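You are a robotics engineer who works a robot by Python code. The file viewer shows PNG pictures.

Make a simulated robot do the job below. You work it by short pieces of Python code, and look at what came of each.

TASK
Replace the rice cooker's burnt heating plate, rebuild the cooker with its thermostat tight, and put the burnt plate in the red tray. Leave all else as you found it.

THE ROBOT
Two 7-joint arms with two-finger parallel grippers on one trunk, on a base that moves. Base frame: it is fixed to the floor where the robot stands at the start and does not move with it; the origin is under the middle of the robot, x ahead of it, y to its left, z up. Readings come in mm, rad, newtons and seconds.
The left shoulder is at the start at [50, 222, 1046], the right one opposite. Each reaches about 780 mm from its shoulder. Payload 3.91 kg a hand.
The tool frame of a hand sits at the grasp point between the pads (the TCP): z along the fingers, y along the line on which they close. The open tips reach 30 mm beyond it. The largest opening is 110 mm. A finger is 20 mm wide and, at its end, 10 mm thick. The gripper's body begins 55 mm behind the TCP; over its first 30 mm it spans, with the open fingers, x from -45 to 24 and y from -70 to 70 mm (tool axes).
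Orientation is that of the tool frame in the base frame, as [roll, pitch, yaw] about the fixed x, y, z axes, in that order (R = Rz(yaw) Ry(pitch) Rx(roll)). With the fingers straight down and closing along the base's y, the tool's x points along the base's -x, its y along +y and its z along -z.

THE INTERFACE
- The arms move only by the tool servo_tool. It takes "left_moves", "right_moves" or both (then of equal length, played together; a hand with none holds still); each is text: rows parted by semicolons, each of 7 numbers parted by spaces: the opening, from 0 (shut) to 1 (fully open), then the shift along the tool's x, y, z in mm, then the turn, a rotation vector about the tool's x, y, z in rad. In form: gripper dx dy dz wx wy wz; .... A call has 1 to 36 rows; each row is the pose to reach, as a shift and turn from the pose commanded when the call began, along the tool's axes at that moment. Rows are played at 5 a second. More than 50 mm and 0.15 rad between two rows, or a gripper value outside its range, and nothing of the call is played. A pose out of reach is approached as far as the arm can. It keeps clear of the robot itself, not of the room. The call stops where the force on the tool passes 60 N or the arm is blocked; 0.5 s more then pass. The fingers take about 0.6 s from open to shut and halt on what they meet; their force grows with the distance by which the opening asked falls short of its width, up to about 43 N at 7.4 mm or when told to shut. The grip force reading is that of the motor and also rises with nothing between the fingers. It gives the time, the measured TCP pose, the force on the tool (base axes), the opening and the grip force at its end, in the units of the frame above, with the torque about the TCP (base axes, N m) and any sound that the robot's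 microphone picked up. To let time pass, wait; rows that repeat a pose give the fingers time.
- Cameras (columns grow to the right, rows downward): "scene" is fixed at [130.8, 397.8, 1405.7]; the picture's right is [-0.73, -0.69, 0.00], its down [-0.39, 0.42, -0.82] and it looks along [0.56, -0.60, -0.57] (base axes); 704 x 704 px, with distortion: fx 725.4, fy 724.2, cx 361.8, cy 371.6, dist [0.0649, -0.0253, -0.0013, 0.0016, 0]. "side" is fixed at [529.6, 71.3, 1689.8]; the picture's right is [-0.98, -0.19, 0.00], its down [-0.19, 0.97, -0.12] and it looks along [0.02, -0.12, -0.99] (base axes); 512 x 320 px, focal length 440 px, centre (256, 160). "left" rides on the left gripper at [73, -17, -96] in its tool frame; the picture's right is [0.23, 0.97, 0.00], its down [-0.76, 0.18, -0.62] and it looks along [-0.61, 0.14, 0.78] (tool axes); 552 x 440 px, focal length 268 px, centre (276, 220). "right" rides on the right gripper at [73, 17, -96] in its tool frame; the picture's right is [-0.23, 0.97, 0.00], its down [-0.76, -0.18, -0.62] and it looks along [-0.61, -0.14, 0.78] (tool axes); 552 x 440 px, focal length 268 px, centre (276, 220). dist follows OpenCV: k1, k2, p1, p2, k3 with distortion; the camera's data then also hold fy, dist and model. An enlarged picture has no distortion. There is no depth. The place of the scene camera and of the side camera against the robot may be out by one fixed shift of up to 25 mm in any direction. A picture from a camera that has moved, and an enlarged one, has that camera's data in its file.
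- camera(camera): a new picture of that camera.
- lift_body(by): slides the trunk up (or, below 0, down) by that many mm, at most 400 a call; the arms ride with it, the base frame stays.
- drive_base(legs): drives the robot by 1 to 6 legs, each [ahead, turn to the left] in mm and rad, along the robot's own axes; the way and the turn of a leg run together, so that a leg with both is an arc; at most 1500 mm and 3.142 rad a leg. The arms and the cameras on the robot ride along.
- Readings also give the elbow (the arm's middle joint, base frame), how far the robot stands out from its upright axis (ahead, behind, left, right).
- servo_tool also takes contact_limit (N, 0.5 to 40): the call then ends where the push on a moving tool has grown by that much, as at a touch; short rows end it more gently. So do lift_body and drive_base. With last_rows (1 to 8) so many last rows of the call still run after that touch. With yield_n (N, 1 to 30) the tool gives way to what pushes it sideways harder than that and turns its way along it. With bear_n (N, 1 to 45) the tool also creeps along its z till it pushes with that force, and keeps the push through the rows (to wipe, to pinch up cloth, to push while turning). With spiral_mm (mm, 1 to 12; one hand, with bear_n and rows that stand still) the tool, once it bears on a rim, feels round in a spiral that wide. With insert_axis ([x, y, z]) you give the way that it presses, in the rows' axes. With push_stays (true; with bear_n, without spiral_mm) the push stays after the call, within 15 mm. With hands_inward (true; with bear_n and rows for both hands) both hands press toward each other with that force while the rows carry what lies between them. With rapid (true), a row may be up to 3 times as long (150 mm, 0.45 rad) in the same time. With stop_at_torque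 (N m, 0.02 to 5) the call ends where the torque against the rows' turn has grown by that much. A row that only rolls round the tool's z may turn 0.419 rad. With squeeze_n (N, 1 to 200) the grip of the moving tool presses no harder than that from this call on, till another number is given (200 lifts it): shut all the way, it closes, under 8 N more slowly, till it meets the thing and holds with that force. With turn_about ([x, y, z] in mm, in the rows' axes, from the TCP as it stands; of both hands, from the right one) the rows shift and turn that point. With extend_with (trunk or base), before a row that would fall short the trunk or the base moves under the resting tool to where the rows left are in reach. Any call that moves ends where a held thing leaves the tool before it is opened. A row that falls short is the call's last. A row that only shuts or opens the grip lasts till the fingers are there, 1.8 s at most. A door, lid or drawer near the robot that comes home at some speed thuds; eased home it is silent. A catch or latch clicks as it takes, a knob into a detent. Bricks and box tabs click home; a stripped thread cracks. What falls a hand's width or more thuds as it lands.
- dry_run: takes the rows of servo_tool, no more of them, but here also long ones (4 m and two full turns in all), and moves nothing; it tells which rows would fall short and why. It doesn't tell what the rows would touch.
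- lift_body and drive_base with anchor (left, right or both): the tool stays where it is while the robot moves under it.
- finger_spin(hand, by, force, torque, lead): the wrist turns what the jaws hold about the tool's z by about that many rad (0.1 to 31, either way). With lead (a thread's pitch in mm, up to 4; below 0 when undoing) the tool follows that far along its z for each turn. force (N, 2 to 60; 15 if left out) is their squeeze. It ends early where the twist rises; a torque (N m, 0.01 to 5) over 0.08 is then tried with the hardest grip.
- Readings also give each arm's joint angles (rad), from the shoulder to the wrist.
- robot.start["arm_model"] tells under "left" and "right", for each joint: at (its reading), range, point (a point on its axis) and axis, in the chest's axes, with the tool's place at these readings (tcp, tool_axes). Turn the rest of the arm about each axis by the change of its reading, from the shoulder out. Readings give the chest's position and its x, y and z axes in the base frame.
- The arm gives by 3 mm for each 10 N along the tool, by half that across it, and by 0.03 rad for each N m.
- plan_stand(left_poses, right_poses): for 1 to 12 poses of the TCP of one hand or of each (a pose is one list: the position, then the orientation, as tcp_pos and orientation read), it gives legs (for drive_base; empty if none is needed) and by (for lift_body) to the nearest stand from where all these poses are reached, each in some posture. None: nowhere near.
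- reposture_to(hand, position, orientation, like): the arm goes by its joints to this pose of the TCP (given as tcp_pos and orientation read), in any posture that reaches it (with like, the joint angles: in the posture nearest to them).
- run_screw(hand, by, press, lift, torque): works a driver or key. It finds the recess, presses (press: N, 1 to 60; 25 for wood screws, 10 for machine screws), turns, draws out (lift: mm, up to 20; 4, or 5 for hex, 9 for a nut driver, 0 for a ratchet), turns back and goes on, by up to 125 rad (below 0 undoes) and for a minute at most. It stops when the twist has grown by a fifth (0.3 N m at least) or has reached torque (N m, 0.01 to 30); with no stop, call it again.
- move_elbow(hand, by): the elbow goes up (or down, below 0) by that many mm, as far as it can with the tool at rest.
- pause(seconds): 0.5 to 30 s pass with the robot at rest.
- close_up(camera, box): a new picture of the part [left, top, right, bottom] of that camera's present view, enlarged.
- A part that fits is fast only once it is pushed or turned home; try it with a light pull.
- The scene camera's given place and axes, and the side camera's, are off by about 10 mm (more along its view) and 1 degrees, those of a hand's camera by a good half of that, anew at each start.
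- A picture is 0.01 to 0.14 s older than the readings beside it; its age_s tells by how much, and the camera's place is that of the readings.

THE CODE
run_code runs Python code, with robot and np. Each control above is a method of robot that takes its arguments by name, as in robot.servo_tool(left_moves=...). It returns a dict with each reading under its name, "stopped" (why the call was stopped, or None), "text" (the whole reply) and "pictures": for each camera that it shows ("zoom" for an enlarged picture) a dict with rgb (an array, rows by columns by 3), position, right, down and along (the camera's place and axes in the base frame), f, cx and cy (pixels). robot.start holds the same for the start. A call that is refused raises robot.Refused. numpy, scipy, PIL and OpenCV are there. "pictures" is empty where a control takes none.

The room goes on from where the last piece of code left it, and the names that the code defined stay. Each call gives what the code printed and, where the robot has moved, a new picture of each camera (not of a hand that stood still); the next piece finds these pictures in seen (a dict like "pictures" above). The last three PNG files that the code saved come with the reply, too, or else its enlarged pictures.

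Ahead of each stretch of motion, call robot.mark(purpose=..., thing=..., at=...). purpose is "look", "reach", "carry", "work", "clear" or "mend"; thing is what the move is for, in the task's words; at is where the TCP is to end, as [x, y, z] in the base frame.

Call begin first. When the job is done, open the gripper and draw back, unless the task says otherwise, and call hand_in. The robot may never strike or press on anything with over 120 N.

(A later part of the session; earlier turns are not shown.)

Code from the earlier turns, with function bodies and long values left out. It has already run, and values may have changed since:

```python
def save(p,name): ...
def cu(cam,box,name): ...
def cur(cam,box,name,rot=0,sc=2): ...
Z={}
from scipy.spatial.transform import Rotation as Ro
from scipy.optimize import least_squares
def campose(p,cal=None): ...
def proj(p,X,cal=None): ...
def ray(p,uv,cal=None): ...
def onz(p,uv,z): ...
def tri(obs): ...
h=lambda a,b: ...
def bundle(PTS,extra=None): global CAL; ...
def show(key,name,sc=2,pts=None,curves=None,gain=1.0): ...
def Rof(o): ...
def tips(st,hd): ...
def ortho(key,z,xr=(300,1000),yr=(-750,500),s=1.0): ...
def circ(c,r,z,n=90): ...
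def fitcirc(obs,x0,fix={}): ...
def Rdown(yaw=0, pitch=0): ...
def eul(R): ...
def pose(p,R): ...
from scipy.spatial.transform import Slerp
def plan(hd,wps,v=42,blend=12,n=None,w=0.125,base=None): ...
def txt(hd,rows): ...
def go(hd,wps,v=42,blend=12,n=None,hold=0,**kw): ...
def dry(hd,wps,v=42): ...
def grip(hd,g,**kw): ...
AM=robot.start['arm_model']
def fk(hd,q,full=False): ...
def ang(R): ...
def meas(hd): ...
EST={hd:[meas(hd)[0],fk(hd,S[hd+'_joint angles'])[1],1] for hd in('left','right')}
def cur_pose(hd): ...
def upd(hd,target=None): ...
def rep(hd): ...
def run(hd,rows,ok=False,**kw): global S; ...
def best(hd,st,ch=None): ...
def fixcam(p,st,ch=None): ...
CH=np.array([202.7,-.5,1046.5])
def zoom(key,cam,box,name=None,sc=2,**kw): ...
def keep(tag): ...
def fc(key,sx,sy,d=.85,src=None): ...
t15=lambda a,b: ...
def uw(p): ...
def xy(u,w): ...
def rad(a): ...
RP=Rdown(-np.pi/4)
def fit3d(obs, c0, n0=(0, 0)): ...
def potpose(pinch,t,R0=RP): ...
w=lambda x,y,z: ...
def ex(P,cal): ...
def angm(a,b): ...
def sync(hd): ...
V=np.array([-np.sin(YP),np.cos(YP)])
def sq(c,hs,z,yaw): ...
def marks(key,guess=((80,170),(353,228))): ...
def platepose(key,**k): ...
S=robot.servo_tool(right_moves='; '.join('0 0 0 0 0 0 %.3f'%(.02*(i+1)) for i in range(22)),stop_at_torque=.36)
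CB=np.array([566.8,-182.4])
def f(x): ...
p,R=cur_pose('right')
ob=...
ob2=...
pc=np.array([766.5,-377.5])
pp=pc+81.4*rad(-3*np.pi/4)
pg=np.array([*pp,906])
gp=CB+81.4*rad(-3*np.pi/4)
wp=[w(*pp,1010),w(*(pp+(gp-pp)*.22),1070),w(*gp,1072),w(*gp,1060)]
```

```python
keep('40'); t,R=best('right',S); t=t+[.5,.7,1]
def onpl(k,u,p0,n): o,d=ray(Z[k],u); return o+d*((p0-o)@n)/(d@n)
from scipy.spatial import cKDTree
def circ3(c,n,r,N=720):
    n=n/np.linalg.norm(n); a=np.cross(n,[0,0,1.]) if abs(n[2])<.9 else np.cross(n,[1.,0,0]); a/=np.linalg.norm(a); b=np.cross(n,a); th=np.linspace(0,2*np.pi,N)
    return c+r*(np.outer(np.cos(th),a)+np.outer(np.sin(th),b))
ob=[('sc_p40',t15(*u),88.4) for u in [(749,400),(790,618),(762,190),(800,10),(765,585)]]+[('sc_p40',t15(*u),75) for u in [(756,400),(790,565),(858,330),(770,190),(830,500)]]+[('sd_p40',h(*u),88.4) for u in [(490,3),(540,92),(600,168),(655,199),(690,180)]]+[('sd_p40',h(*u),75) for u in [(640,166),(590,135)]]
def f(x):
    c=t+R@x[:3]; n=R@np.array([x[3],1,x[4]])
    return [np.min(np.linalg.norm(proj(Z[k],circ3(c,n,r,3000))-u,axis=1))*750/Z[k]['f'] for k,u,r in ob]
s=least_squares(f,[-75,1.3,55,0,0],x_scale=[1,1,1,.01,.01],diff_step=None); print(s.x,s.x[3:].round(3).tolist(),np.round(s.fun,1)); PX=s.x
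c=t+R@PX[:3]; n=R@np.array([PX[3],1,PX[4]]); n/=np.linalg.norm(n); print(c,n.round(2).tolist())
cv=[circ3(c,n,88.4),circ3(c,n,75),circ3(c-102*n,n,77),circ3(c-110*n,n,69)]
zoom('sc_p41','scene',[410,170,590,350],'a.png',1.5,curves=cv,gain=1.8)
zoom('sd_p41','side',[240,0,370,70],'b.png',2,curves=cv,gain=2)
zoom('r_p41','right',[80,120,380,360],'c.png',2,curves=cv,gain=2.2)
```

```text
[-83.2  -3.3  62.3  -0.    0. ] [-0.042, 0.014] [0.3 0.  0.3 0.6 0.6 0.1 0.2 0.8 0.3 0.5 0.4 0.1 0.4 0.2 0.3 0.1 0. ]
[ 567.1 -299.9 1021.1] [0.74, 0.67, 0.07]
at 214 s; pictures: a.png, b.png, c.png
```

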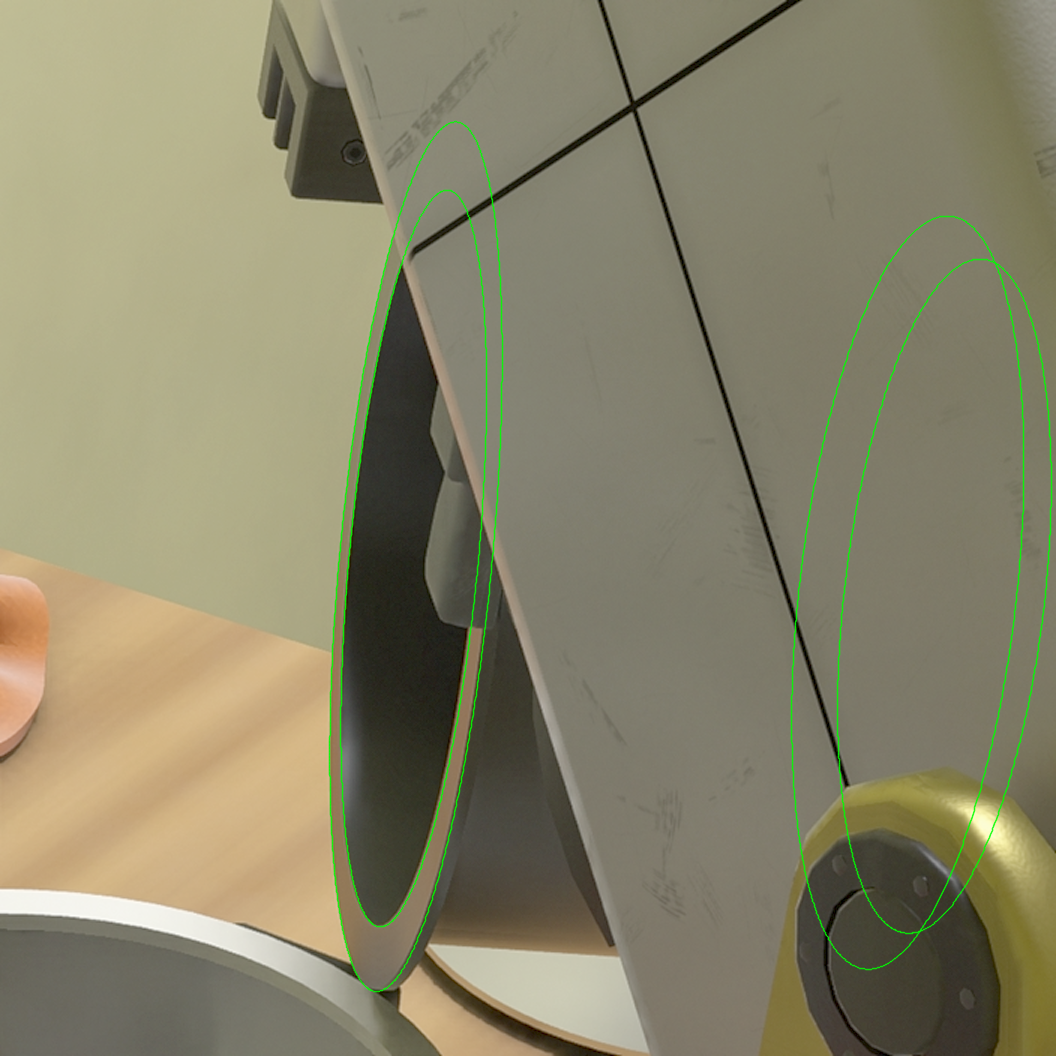

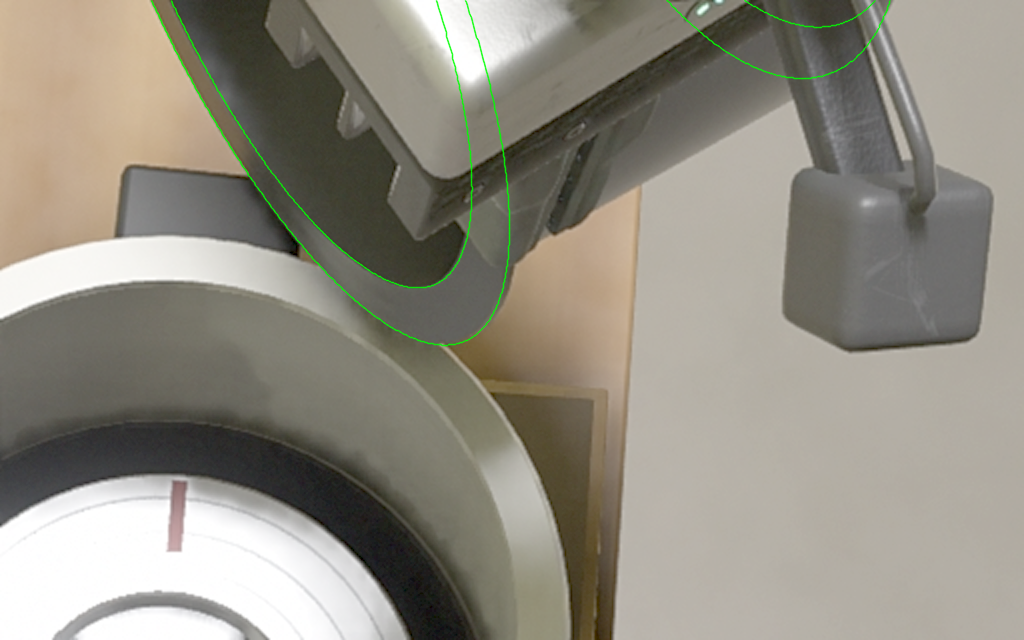

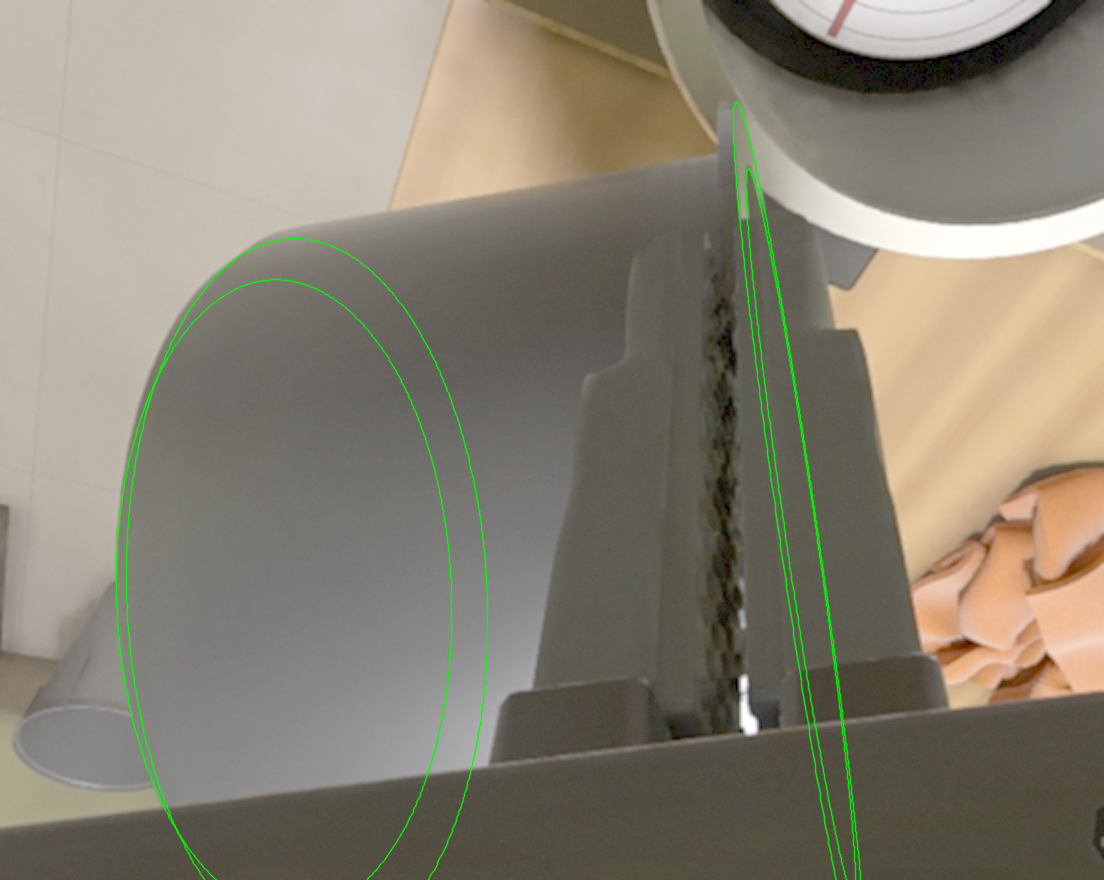

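```python
PC,PN=c.copy(),n.copy()
eh=np.cross([0,0,1.],PN); eh/=np.linalg.norm(eh); up=np.cross(PN,eh); print(eh,up)
ph=np.radians(4); PE=eh*np.cos(ph)-up*np.sin(ph); AL=np.radians(15)
def deep(c,n,e,back=0,al=AL):
    d=-n*np.cos(al)-e*np.sin(al); m=e*np.cos(al)-n*np.sin(al)
    R=np.array([np.cross(m,d),m,d]).T
    return c+81.4*e-1.35*n+d*(13.6-back),R
pg,RG=deep(PC,PN,PE); pre=deep(PC,PN,PE,62)[0]; print(pg,pre,RG.round(2).tolist())
sync('left'); print(cur_pose('left')[0],Ro.from_matrix(cur_pose('left')[1].T@RG).magnitude())
Rm=Slerp([0,1],Ro.from_matrix([cur_pose('left')[1],RG]))(.8).as_matrix()
WPL=[([590,-70,1030],Rm,.36),(deep(PC,PN,PE,110)[0]+[0,0,6],RG,.32),(pre,None,None)]
dry('left',WPL+[(pg,None,None)])
Zu=np.array([0,0,1.]); V3=np.array([*V,0])
pu,RU=deep(np.array([*CB,1075]),Zu,V3)
print(pu,Ro.from_matrix(RG.T@RU).magnitude())
def ik(hd,p,R,q0):
    lo,hi=np.array(AM[hd]['range']).T
    def f(q):
        pf,Rf=fk(hd,q); return np.r_[pf+CH-p,300*Ro.from_matrix(Rf.T@R).as_rotvec(),1.0*(q-q0)]
    s=least_squares(f,np.clip(q0,lo+1e-3,hi-1e-3),bounds=(lo,hi)); return s.x,np.linalg.norm(s.fun[:6])
q=np.array(S['left_joint angles'])
for g,p,R in plan('left',WPL+[(pg,None,None),(pg+[0,0,50],None,None),(pu,RU,None),(pu-[0,0,83],None,None)])[::2]:
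    q,e=ik('left',p,R,q); pts=fk('left',q,True)[2]; print(p,q.round(2).tolist(),round(e,1),'elbow',pts[3]+CH,'wrist',pts[5]+CH)
```

```text
[-0.7  0.7  0. ] [-0.1 -0.   1. ]
[ 504.2 -252.1 1014.7] [ 537.5 -199.9 1017.7] [[-0.1, -0.84, -0.54], [0.0, 0.54, -0.84], [1.0, -0.09, -0.05]]
[610.2 110.3 956.8] 1.6770943507639826
19 every row is in reach
[ 557.4 -105.1 1060.5] 1.580341139457731
[609.5 103.5 959.6] [1.75, 0.59, -1.45, 1.8, -1.32, 1.73, -1.76] 0.0 elbow [ 506.6  370.5 1095.1] wrist [ 617.   109.3 1149.3]
[606.1  73.4 971.8] [1.72, 0.52, -1.41, 1.67, -1.17, 1.72, -1.7] 0.0 elbow [ 516.9  353.5 1088.8] wrist [ 644.2  103.2 1155.6]
[602.3  39.8 985.4] [1.67, 0.46, -1.36, 1.54, -1.01, 1.69, -1.63] 0.0 elbow [ 526.2  336.6 1078. ] wrist [ 669.9   97.8 1153.3]
[598.6   6.3 999. ] [1.61, 0.41, -1.31, 1.45, -0.87, 1.63, -1.55] 0.0 elbow [ 533.1  321.9 1063.3] wrist [ 689.2   92.2 1142.3]
[ 594.8  -27.2 1012.6] [1.54, 0.36, -1.27, 1.4, -0.75, 1.53, -1.47] 0.0 elbow [ 537.7  309.7 1044.8] wrist [ 700.4   84.7 1124.1]
[ 591.   -60.8 1026.2] [1.46, 0.32, -1.22, 1.38, -0.65, 1.4, -1.39] 0.0 elbow [ 539.8  298.9 1022.7] wrist [ 702.7   73.7 1100.6]
[ 575.6 -118.2 1027.9] [1.36, 0.24, -1.21, 1.42, -0.59, 1.17, -1.33] 0.0 elbow [541.  274.1 990.9] wrist [ 684.2   33.8 1062.4]
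[ 546.4 -186.  1020.7] [1.27, 0.1, -1.23, 1.44, -0.6, 0.94, -1.3] 0.0 elbow [539.4 233.3 965. ] wrist [ 648.4  -26.  1030. ]
[ 505.6 -249.9 1022.6] [1.29, -0.06, -1.29, 1.41, -0.65, 0.79, -1.27] 0.0 elbow [538.7 183.6 970.6] wrist [ 607.7  -89.9 1031.9]
[ 508.1 -241.4 1064.4] [1.45, -0.06, -1.27, 1.39, -0.64, 0.87, -1.2] 0.0 elbow [ 547.1  184.8 1015.7] wrist [ 613.4  -85.6 1092. ]
[ 516.5 -218.1 1063.7] [1.57, -0.03, -1.29, 1.36, -0.69, 1.03, -1.23] 0.0 elbow [ 549.6  193.6 1053.1] wrist [ 622.2  -74.9 1130.2]
[ 524.9 -194.9 1063.1] [1.69, -0.01, -1.32, 1.34, -0.75, 1.17, -1.28] 0.0 elbow [ 547.4  199.6 1087.3] wrist [ 621.9  -68.  1166. ]
[ 533.3 -171.7 1062.4] [1.8, 0.01, -1.35, 1.34, -0.82, 1.29, -1.34] 0.0 elbow [ 541.8  204.6 1118.1] wrist [ 613.   -63.8 1197. ]
[ 541.7 -148.5 1061.7] [1.9, 0.03, -1.38, 1.37, -0.91, 1.38, -1.41] 0.0 elbow [ 533.9  210.1 1145.4] wrist [ 596.6  -61.3 1221.4]
[ 550.1 -125.2 1061.1] [1.99, 0.05, -1.42, 1.43, -1.01, 1.44, -1.47] 0.0 elbow [ 524.4  217.1 1169.6] wrist [ 574.2  -59.  1237.5]
[ 557.3 -105.4 1048.3] [2.04, 0.08, -1.47, 1.54, -1.12, 1.45, -1.51] 0.0 elbow [ 517.9  226.  1183.1] wrist [ 551.3  -56.6 1231.8]
[ 557.4 -105.1  989.5] [1.95, 0.1, -1.55, 1.65, -1.21, 1.33, -1.46] 0.0 elbow [ 529.   231.2 1158.6] wrist [ 551.5  -56.3 1173. ]
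at 214 s; pictures: scene, side
```

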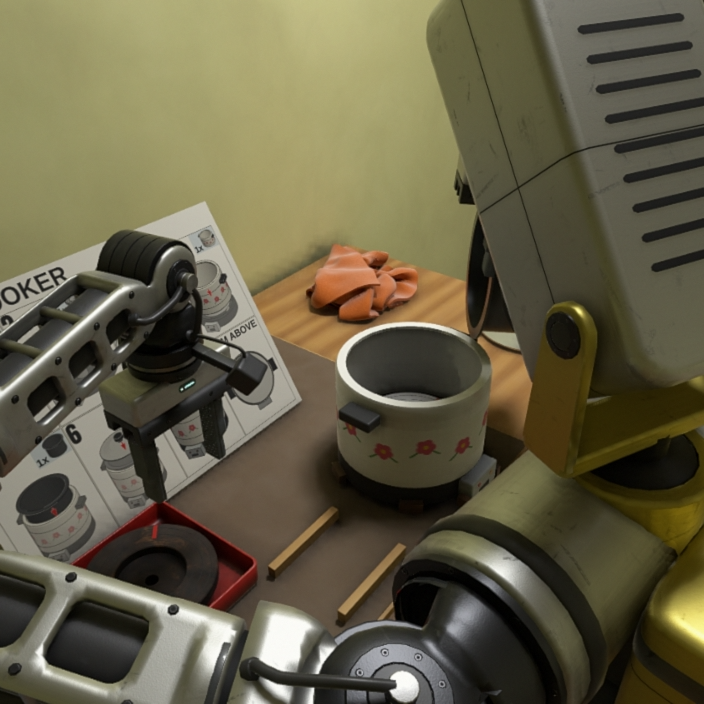

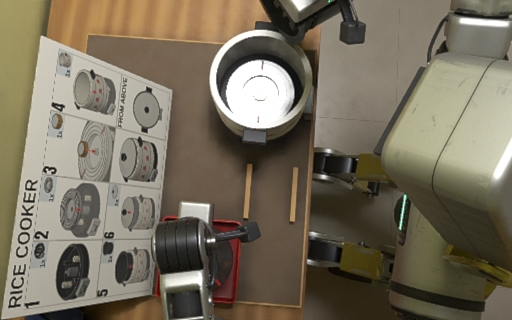

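```python
robot.mark(purpose='mend',thing='inner pot',at=pg.tolist())
go('left',WPL,v=40,blend=10)
print('right',S['right_wrist_force'],S['right_torque'],S['right_width'],S['right_tcp_pos'],'elbow',S['left_elbow'])
cv=[circ3(PC,PN,88.4),circ3(PC,PN,75),circ3(PC-100*PN,PN,75)]
zoom('l_p42','left',[0,0,552,440],'a.png',2,curves=cv,gain=2)
zoom('sd_p42','side',[220,0,380,100],'b.png',2,curves=cv,gain=2)
zoom('r_p42','right',[200,40,552,320],'c.png',2,curves=cv,gain=2)
```

```text
t 217.4 left stopped: None | pos [536.3, -199.1, 1019.8] ang 1.453 0.564 -1.511 | fk [ 537.6 -200.1 1018.6] 1.455 0.564 -1.513 
   F [-0.5, 0.6, -0.1] T [0.02, -0.02, 0.03] w 36.5 gf 0.1 q [1.272, 0.07, -1.248, 1.438, -0.611, 0.901, -1.3] chest [202.8, 0.0, 1047.9]
   >> left joints allow a turn about the tool's z of: [1.92, -5.236]
right [-1.6, -2.7, 4.1] [-0.24, -0.07, -0.12] 2.7 [505.9, -242.0, 1082.3] elbow [538.8, 222.2, 967.1]
at 217 s; pictures: scene, left, side, a.png, b.png, c.png
```

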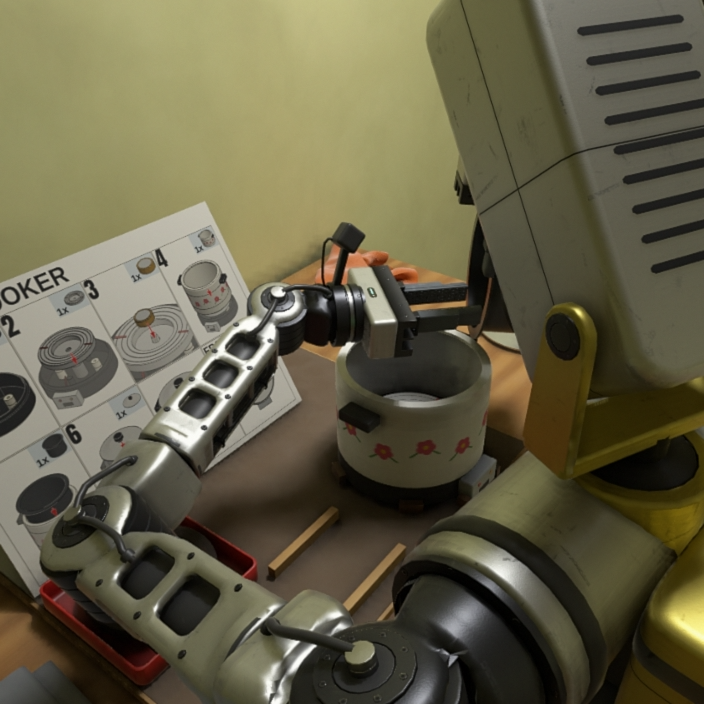

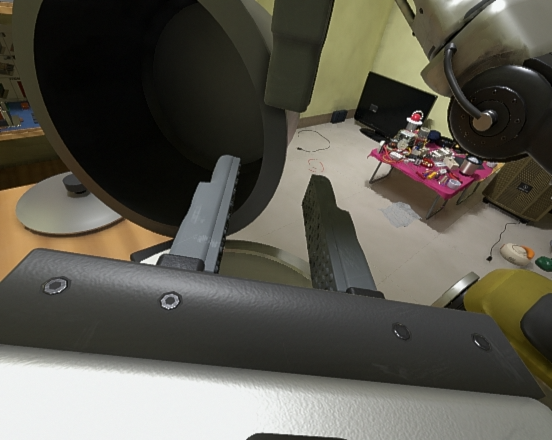

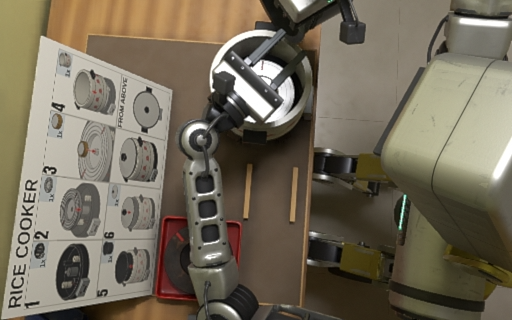

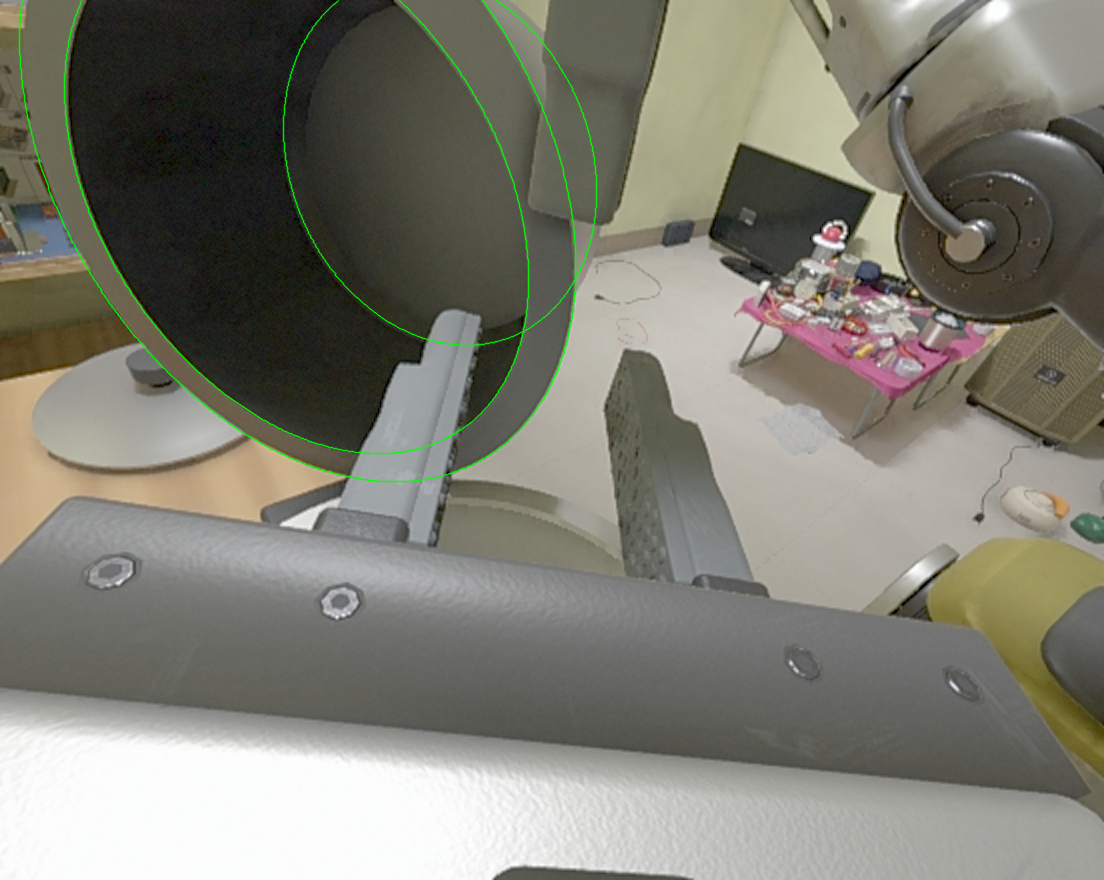

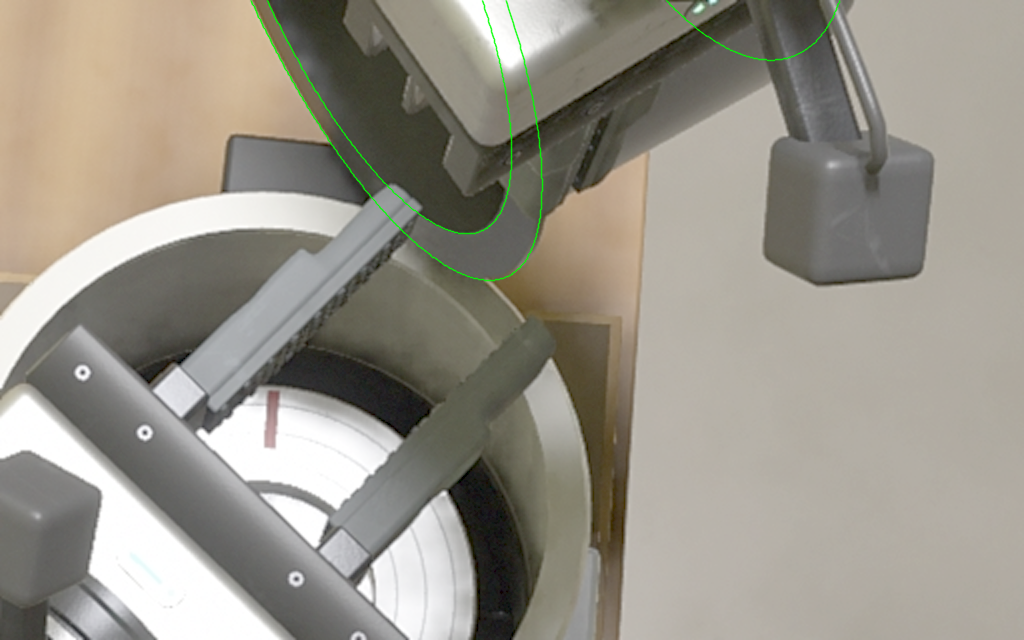

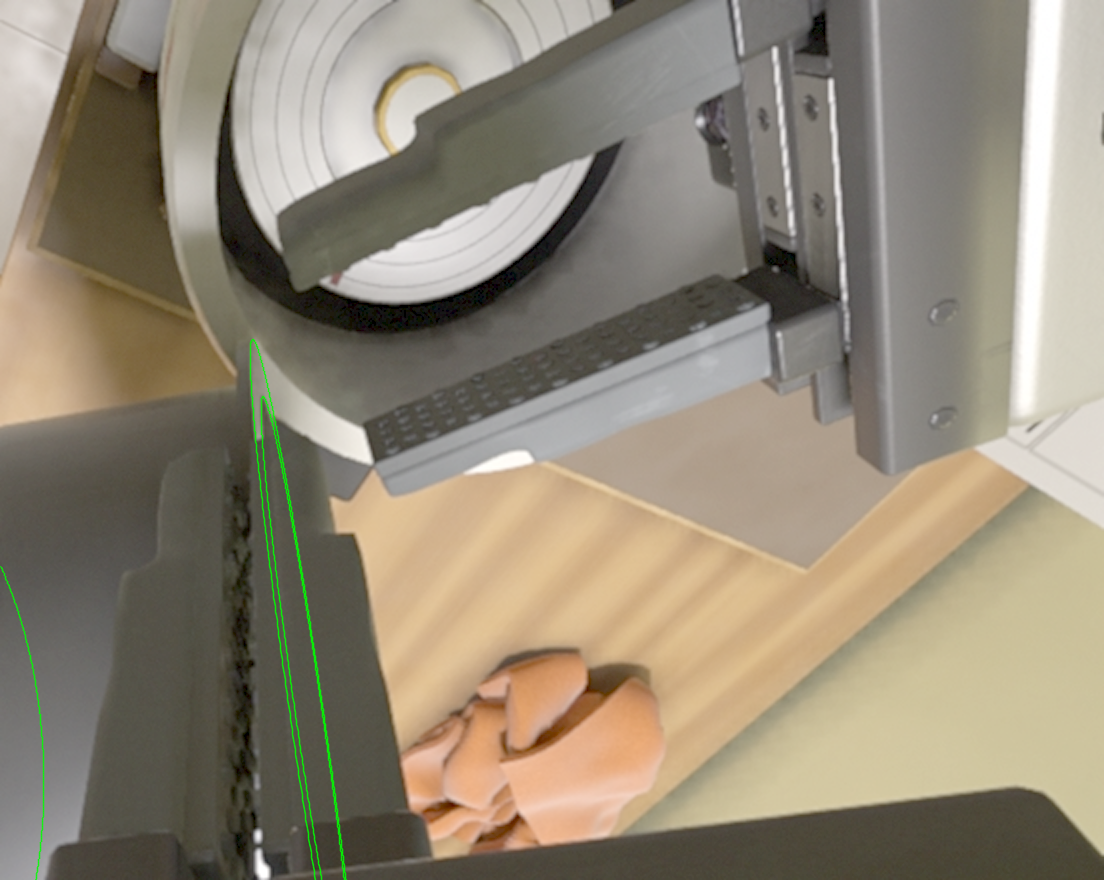

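```python
sync('left')
go('left',[(pg,RG,.3)],v=5,contact_limit=4)
zoom('l_p43','left',[100,0,452,300],'a.png',2,curves=cv,gain=2)
run('left',[(.22,pg,RG),(.16,pg,RG),(.08,pg,RG),(0,pg,RG)])
print('right',S['right_wrist_force'],S['right_torque'],S['right_width'],S['right_tcp_pos'])
zoom('l_p44','left',[0,0,552,440],'b.png',2,curves=cv,gain=2)
zoom('r_p44','right',[150,40,502,320],'c.png',2,curves=cv,gain=2)
```

```text
t 220.7 left stopped: None | pos [503.7, -252.5, 1016.7] ang 1.450 0.564 -1.509 | fk [ 503.1 -253.2 1013.8] 1.450 0.567 -1.509 
   F [-1.0, -0.3, 0.4] T [-0.01, -0.04, 0.0] w 33.4 gf 0.0 q [1.274, -0.072, -1.297, 1.403, -0.66, 0.791, -1.279] chest [202.8, 0.0, 1047.9]
   >> left joints allow a turn about the tool's z of: [1.92, -5.236]
t 221.9 left stopped: None | pos [505.0, -253.0, 1015.0] ang 1.452 0.574 -1.516 | fk [ 504.6 -252.6 1012.4] 1.456 0.574 -1.517 
   F [0.4, -1.5, -0.7] T [-0.15, -0.11, -0.17] w 14.1 gf 42.6 q [1.265, -0.075, -1.292, 1.391, -0.654, 0.806, -1.292] chest [202.8, -0.2, 1047.9]
   >> left_mean force: [0.35, -1.19, 0.66]
   >> right_mean force: [-1.12, -2.07, 3.21]
   >> left joints allow a turn about the tool's z of: [1.92, -5.236]
right [-0.7, -2.5, 2.8] [-0.19, 0.1, -0.03] 2.4 [505.9, -242.4, 1082.8]
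at 222 s; pictures: scene, left, side, a.png, b.png, c.png
```

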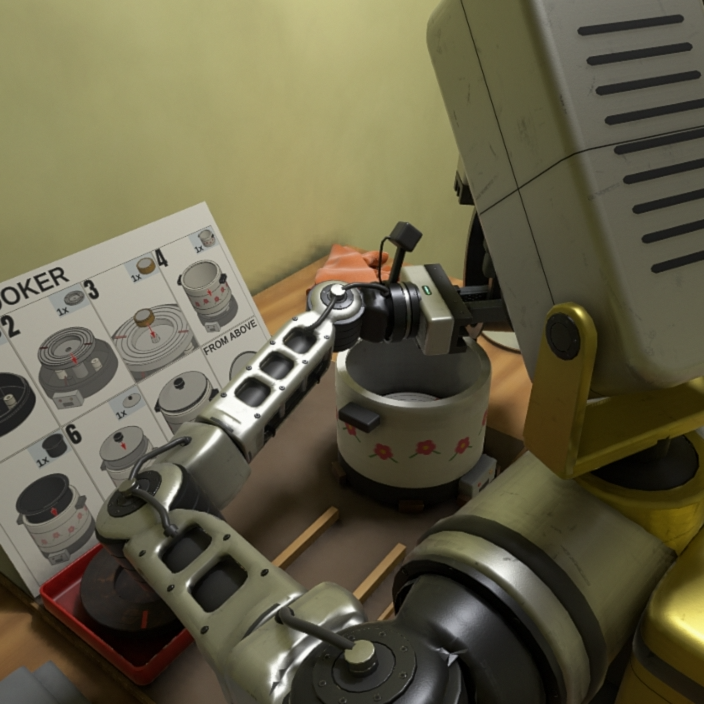

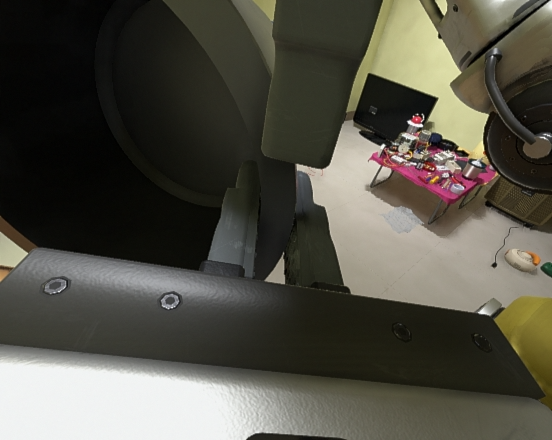

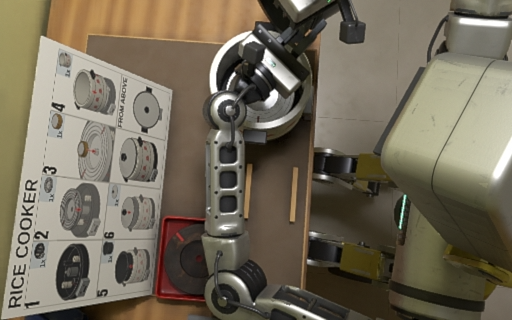

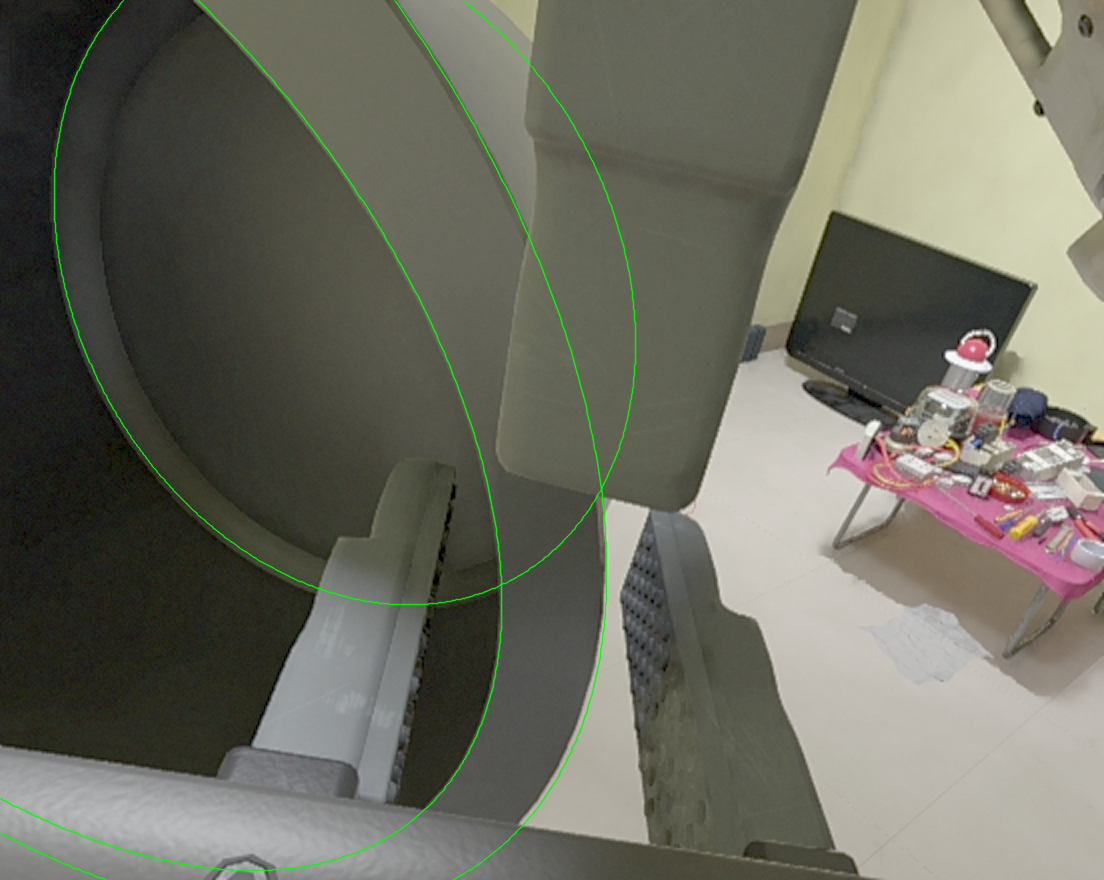

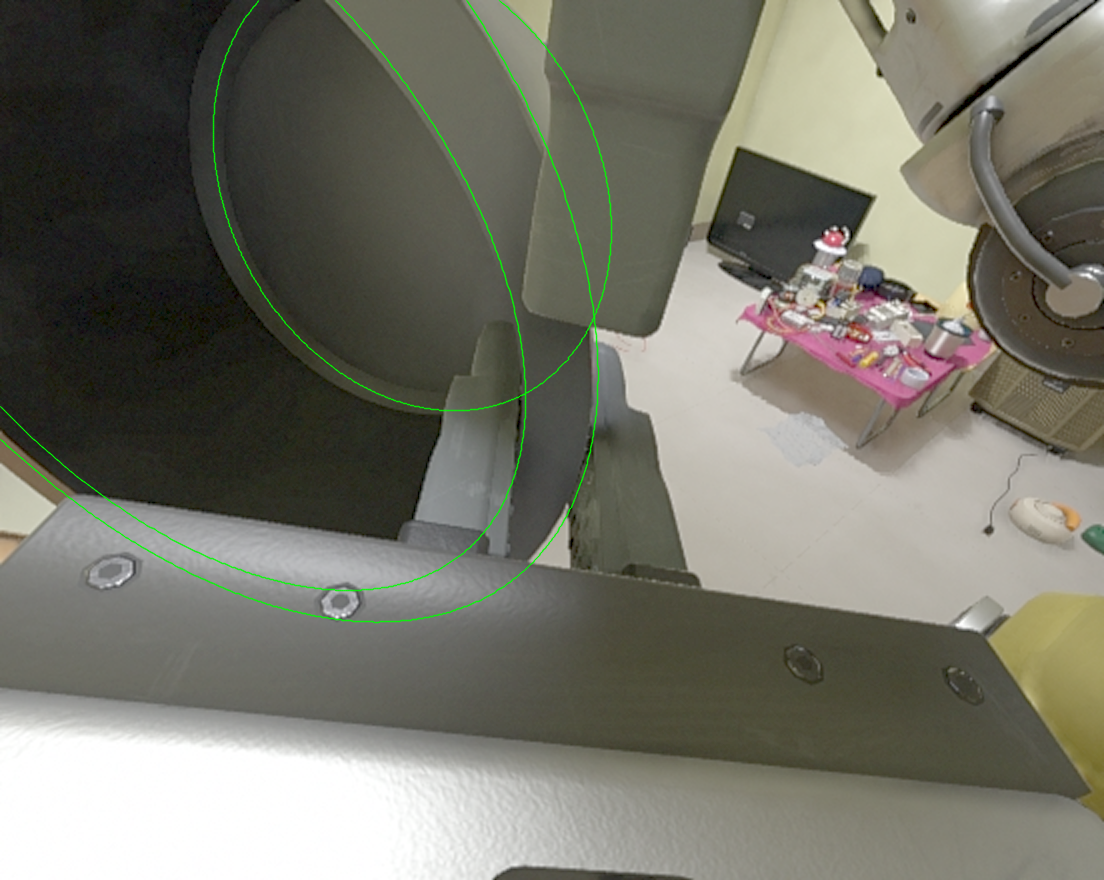

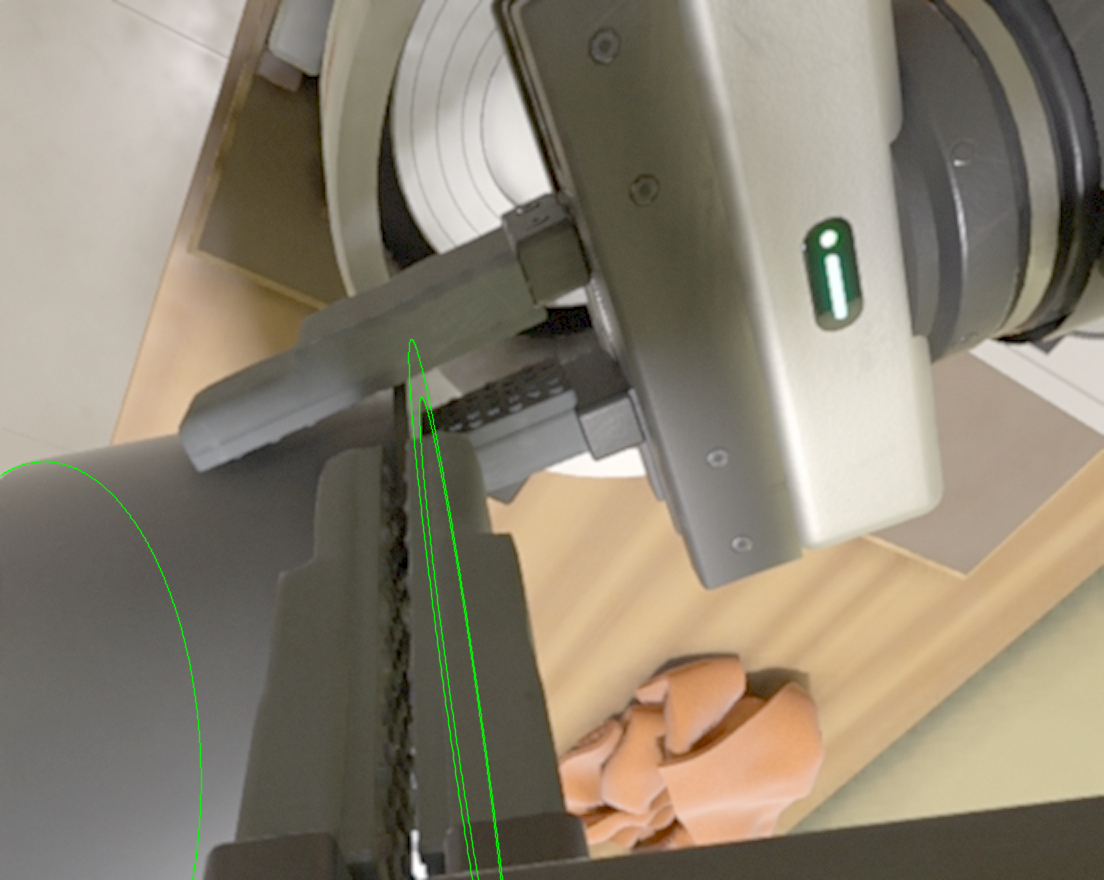

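```python
sync('right'); p,R=cur_pose('right')
robot.mark(purpose='mend',thing='inner pot',at=[610,-490,1150])
wp=[(p-R[:,2]*88,None,.24),([610,-490,1150],Rdown(-.75),.28)]
grip('right',.17)
print('left',S['left_wrist_force'],S['left_torque'],S['left_width'])
assert 12<S['left_width']<16
dry('right',wp)
go('right',wp,v=32,blend=8)
print('left',S['left_wrist_force'],S['left_torque'],S['left_width'],S['right_elbow'])
zoom('l_p45','left',[0,0,552,440],'a.png',2,curves=cv,gain=2)
zoom('sd_p45','side',[220,0,380,100],'b.png',2,curves=cv,gain=2)
zoom('sc_p45','scene',[410,170,590,350],'c.png',1.5,curves=cv,gain=1.8)
```

```text
t 223.1 right stopped: None | pos [506.2, -241.9, 1083.2] ang -0.786 -0.057 0.056 | fk [ 506.  -242.6 1081.5] -0.784 -0.057 0.055 
   F [-0.2, 0.2, -0.3] T [0.0, 0.01, -0.01] w 18.5 gf 0.0 q [-0.232, 2.15, 0.857, 2.077, -0.806, 1.641, -1.468] chest [202.8, 0.0, 1048.0]
   >> left_mean force: [-0.7, -1.65, 1.52]
   >> right_mean force: [0.34, -0.53, -0.36]
   >> right joints allow a turn about the tool's z of: [4.887, -1.571]
left [-0.8, -0.9, 2.5] [0.0, -0.06, -0.12] 14.0
11 every row is in reach
t 226.4 right stopped: None | pos [613.1, -488.6, 1146.7] ang -0.750 0.001 0.013 | fk [ 611.9 -489.5 1145.6] -0.748 0.002 0.014 
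   F [-0.1, -0.1, 0.1] T [-0.02, -0.02, -0.02] w 30.6 gf 0.1 q [-0.403, 2.302, 0.515, 0.99, -0.977, 1.915, -2.531] chest [202.8, -0.1, 1048.1]
   >> right joints allow a turn about the tool's z of: [5.585, -0.524]
left [-1.1, -2.5, 1.8] [-0.03, -0.09, -0.17] 14.0 [353.4, -438.3, 1230.5]
at 226 s; pictures: scene, right, side, a.png, b.png, c.png
```

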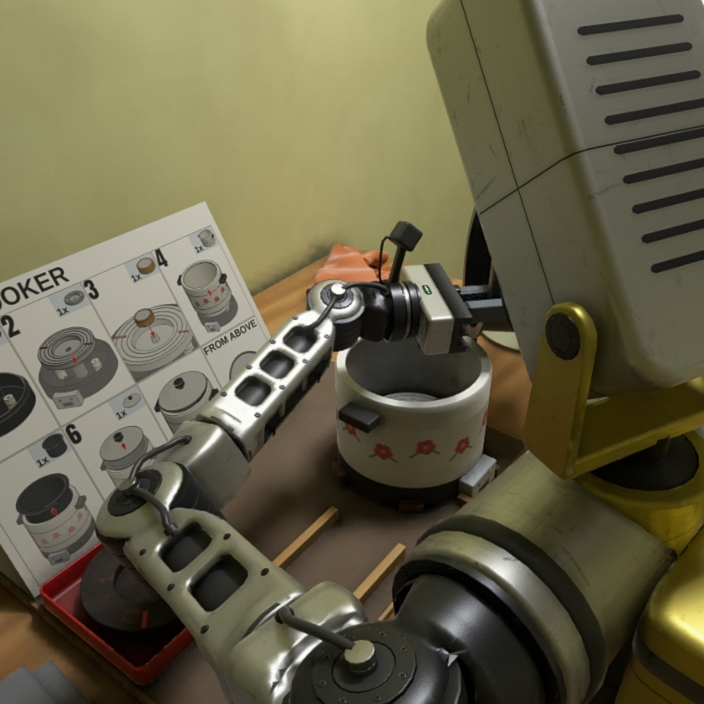

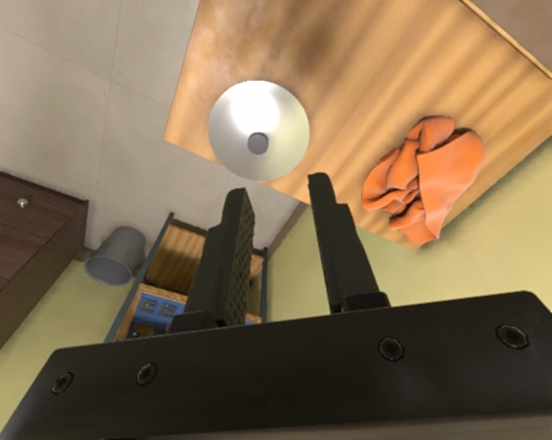

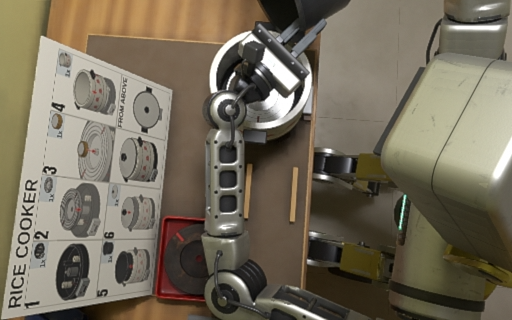

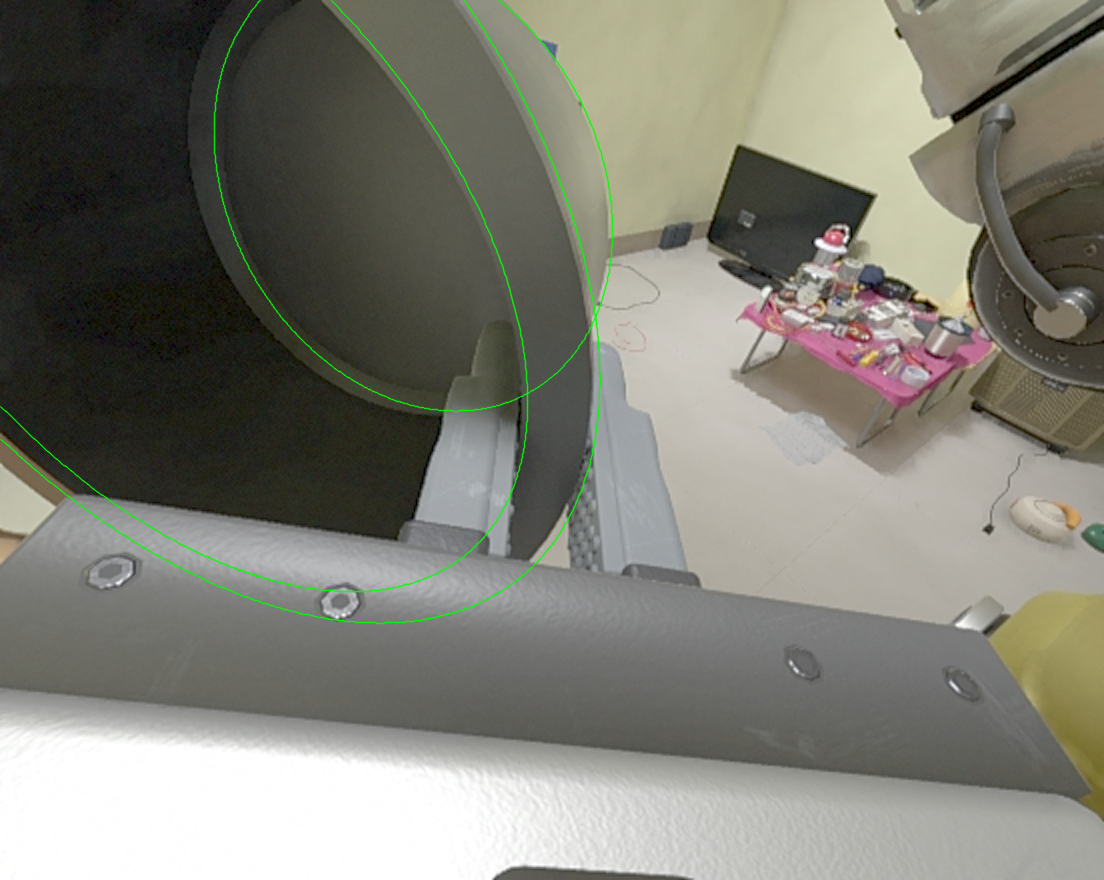

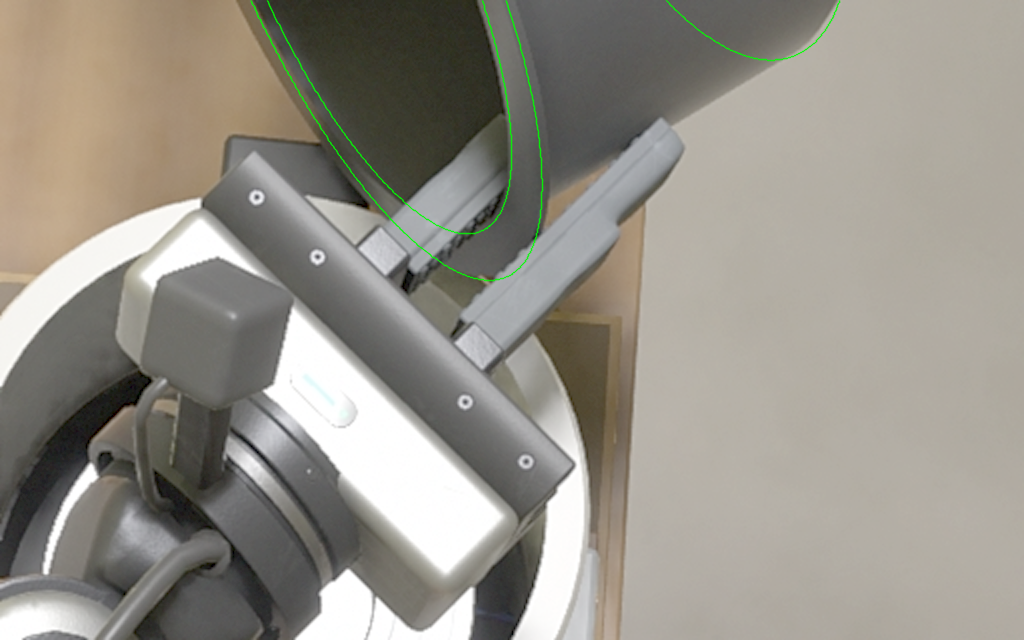

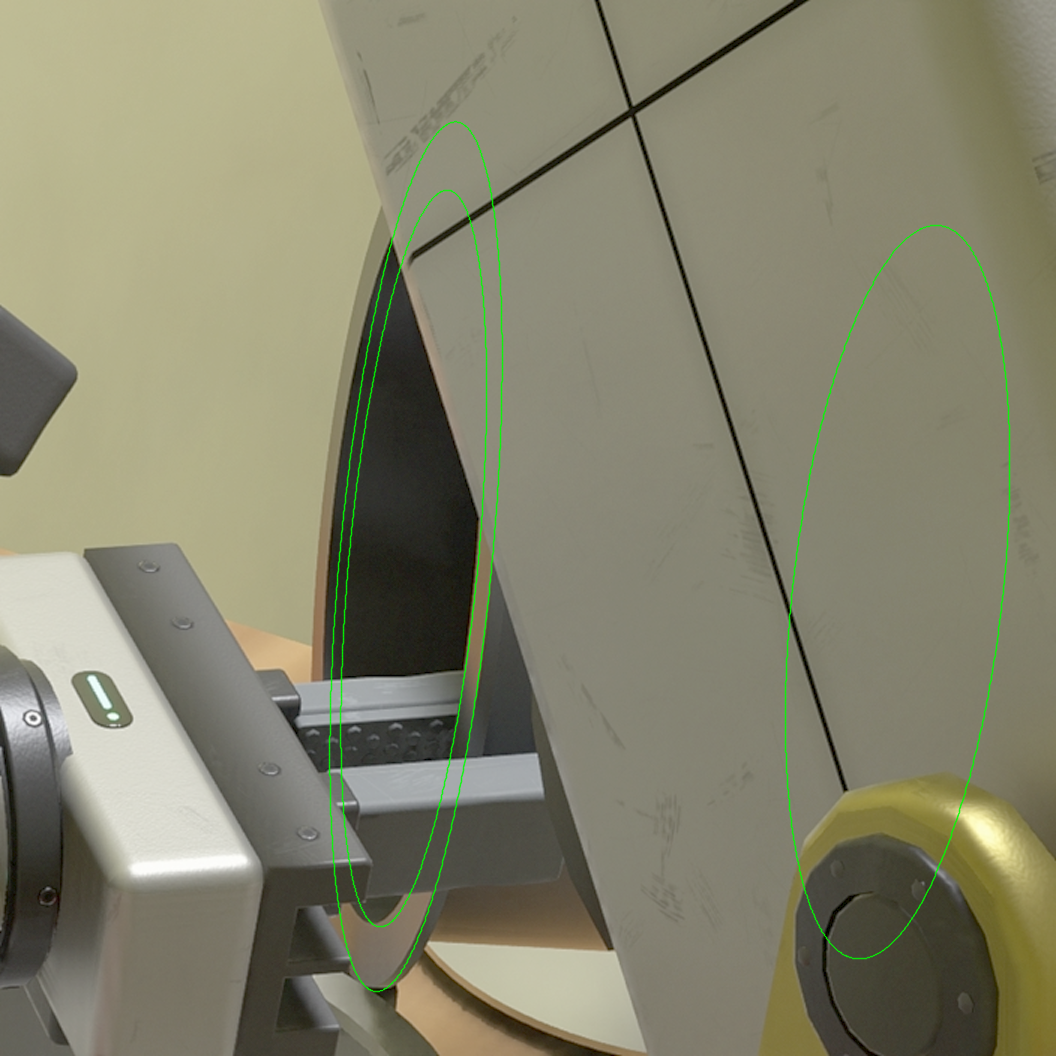

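```python
sync('left'); p0,R0=cur_pose('left'); A2=np.radians(12.5)
pu,RU=deep(np.array([*CB,1066]),Zu,V3,al=A2)
cT=RU.T@(np.array([*CB,1066])-pu); nT=RU.T@Zu
c0=p0+R0@cT; print(c0,R0@nT)
sl=Slerp([0,1],Ro.from_matrix([R0,RU]))
wp=[(p0+[0,0,35],R0,None)]
for s_,z in [(.12,1082),(.3,1092),(.5,1092),(.7,1090),(.88,1080),(1,1066)]:
    R=sl(s_).as_matrix(); cc=np.array([*(c0[:2]+(CB-c0[:2])*s_),z]); wp.append((cc-R@cT,R,None))
rows=plan('left',wp,v=14,blend=6,w=.075)
mdl=np.vstack([circ3(cT,nT,88.4,90),circ3(cT-102*nT,nT,77,90),circ3(cT-110*nT,nT,69,90)])
print(len(rows),[int((mdl@R.T+p)[:,2].min()) for g,p,R in rows])
r=robot.dry_run(left_moves=txt('left',rows)); print(r['text']); assert 'every row is in reach' in r['text']
robot.mark(purpose='mend',thing='inner pot',at=pu.tolist())
run('left',rows)
cv=[circ(CB,88.4,1066),circ(CB,75,1066),circ(CB,77,964)]
zoom('sc_p46','scene',[310,210,530,430],'a.png',1.5,curves=cv,gain=1.6)
zoom('sd_p46','side',[160,0,368,140],'b.png',2,curves=cv,gain=1.5)
zoom('l_p46','left',[0,0,552,440],'c.png',2,curves=cv[:2]+[circ(CB,75,966)],gain=2)
```

```text
[ 570.1 -299.  1020.8] [0.7 0.7 0.1]
26 [938, 949, 962, 974, 978, 981, 979, 977, 976, 974, 971, 968, 966, 964, 963, 961, 961, 960, 960, 959, 959, 959, 957, 956, 956, 955]
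every row is in reach
t 231.9 left stopped: None | pos [556.6, -104.1, 1051.4] ang 0.120 -0.018 -0.216 | fk [ 556.  -103.7 1050.8] 0.120 -0.017 -0.213 
   F [0.1, 1.0, -2.8] T [0.17, 0.11, -0.02] w 14.1 gf 42.4 q [2.039, 0.054, -1.459, 1.501, -1.112, 1.513, -1.51] chest [202.8, -1.0, 1047.7]
   >> left joints allow a turn about the tool's z of: [1.571, -5.411]
at 232 s; pictures: scene, left, side, a.png, b.png, c.png
```

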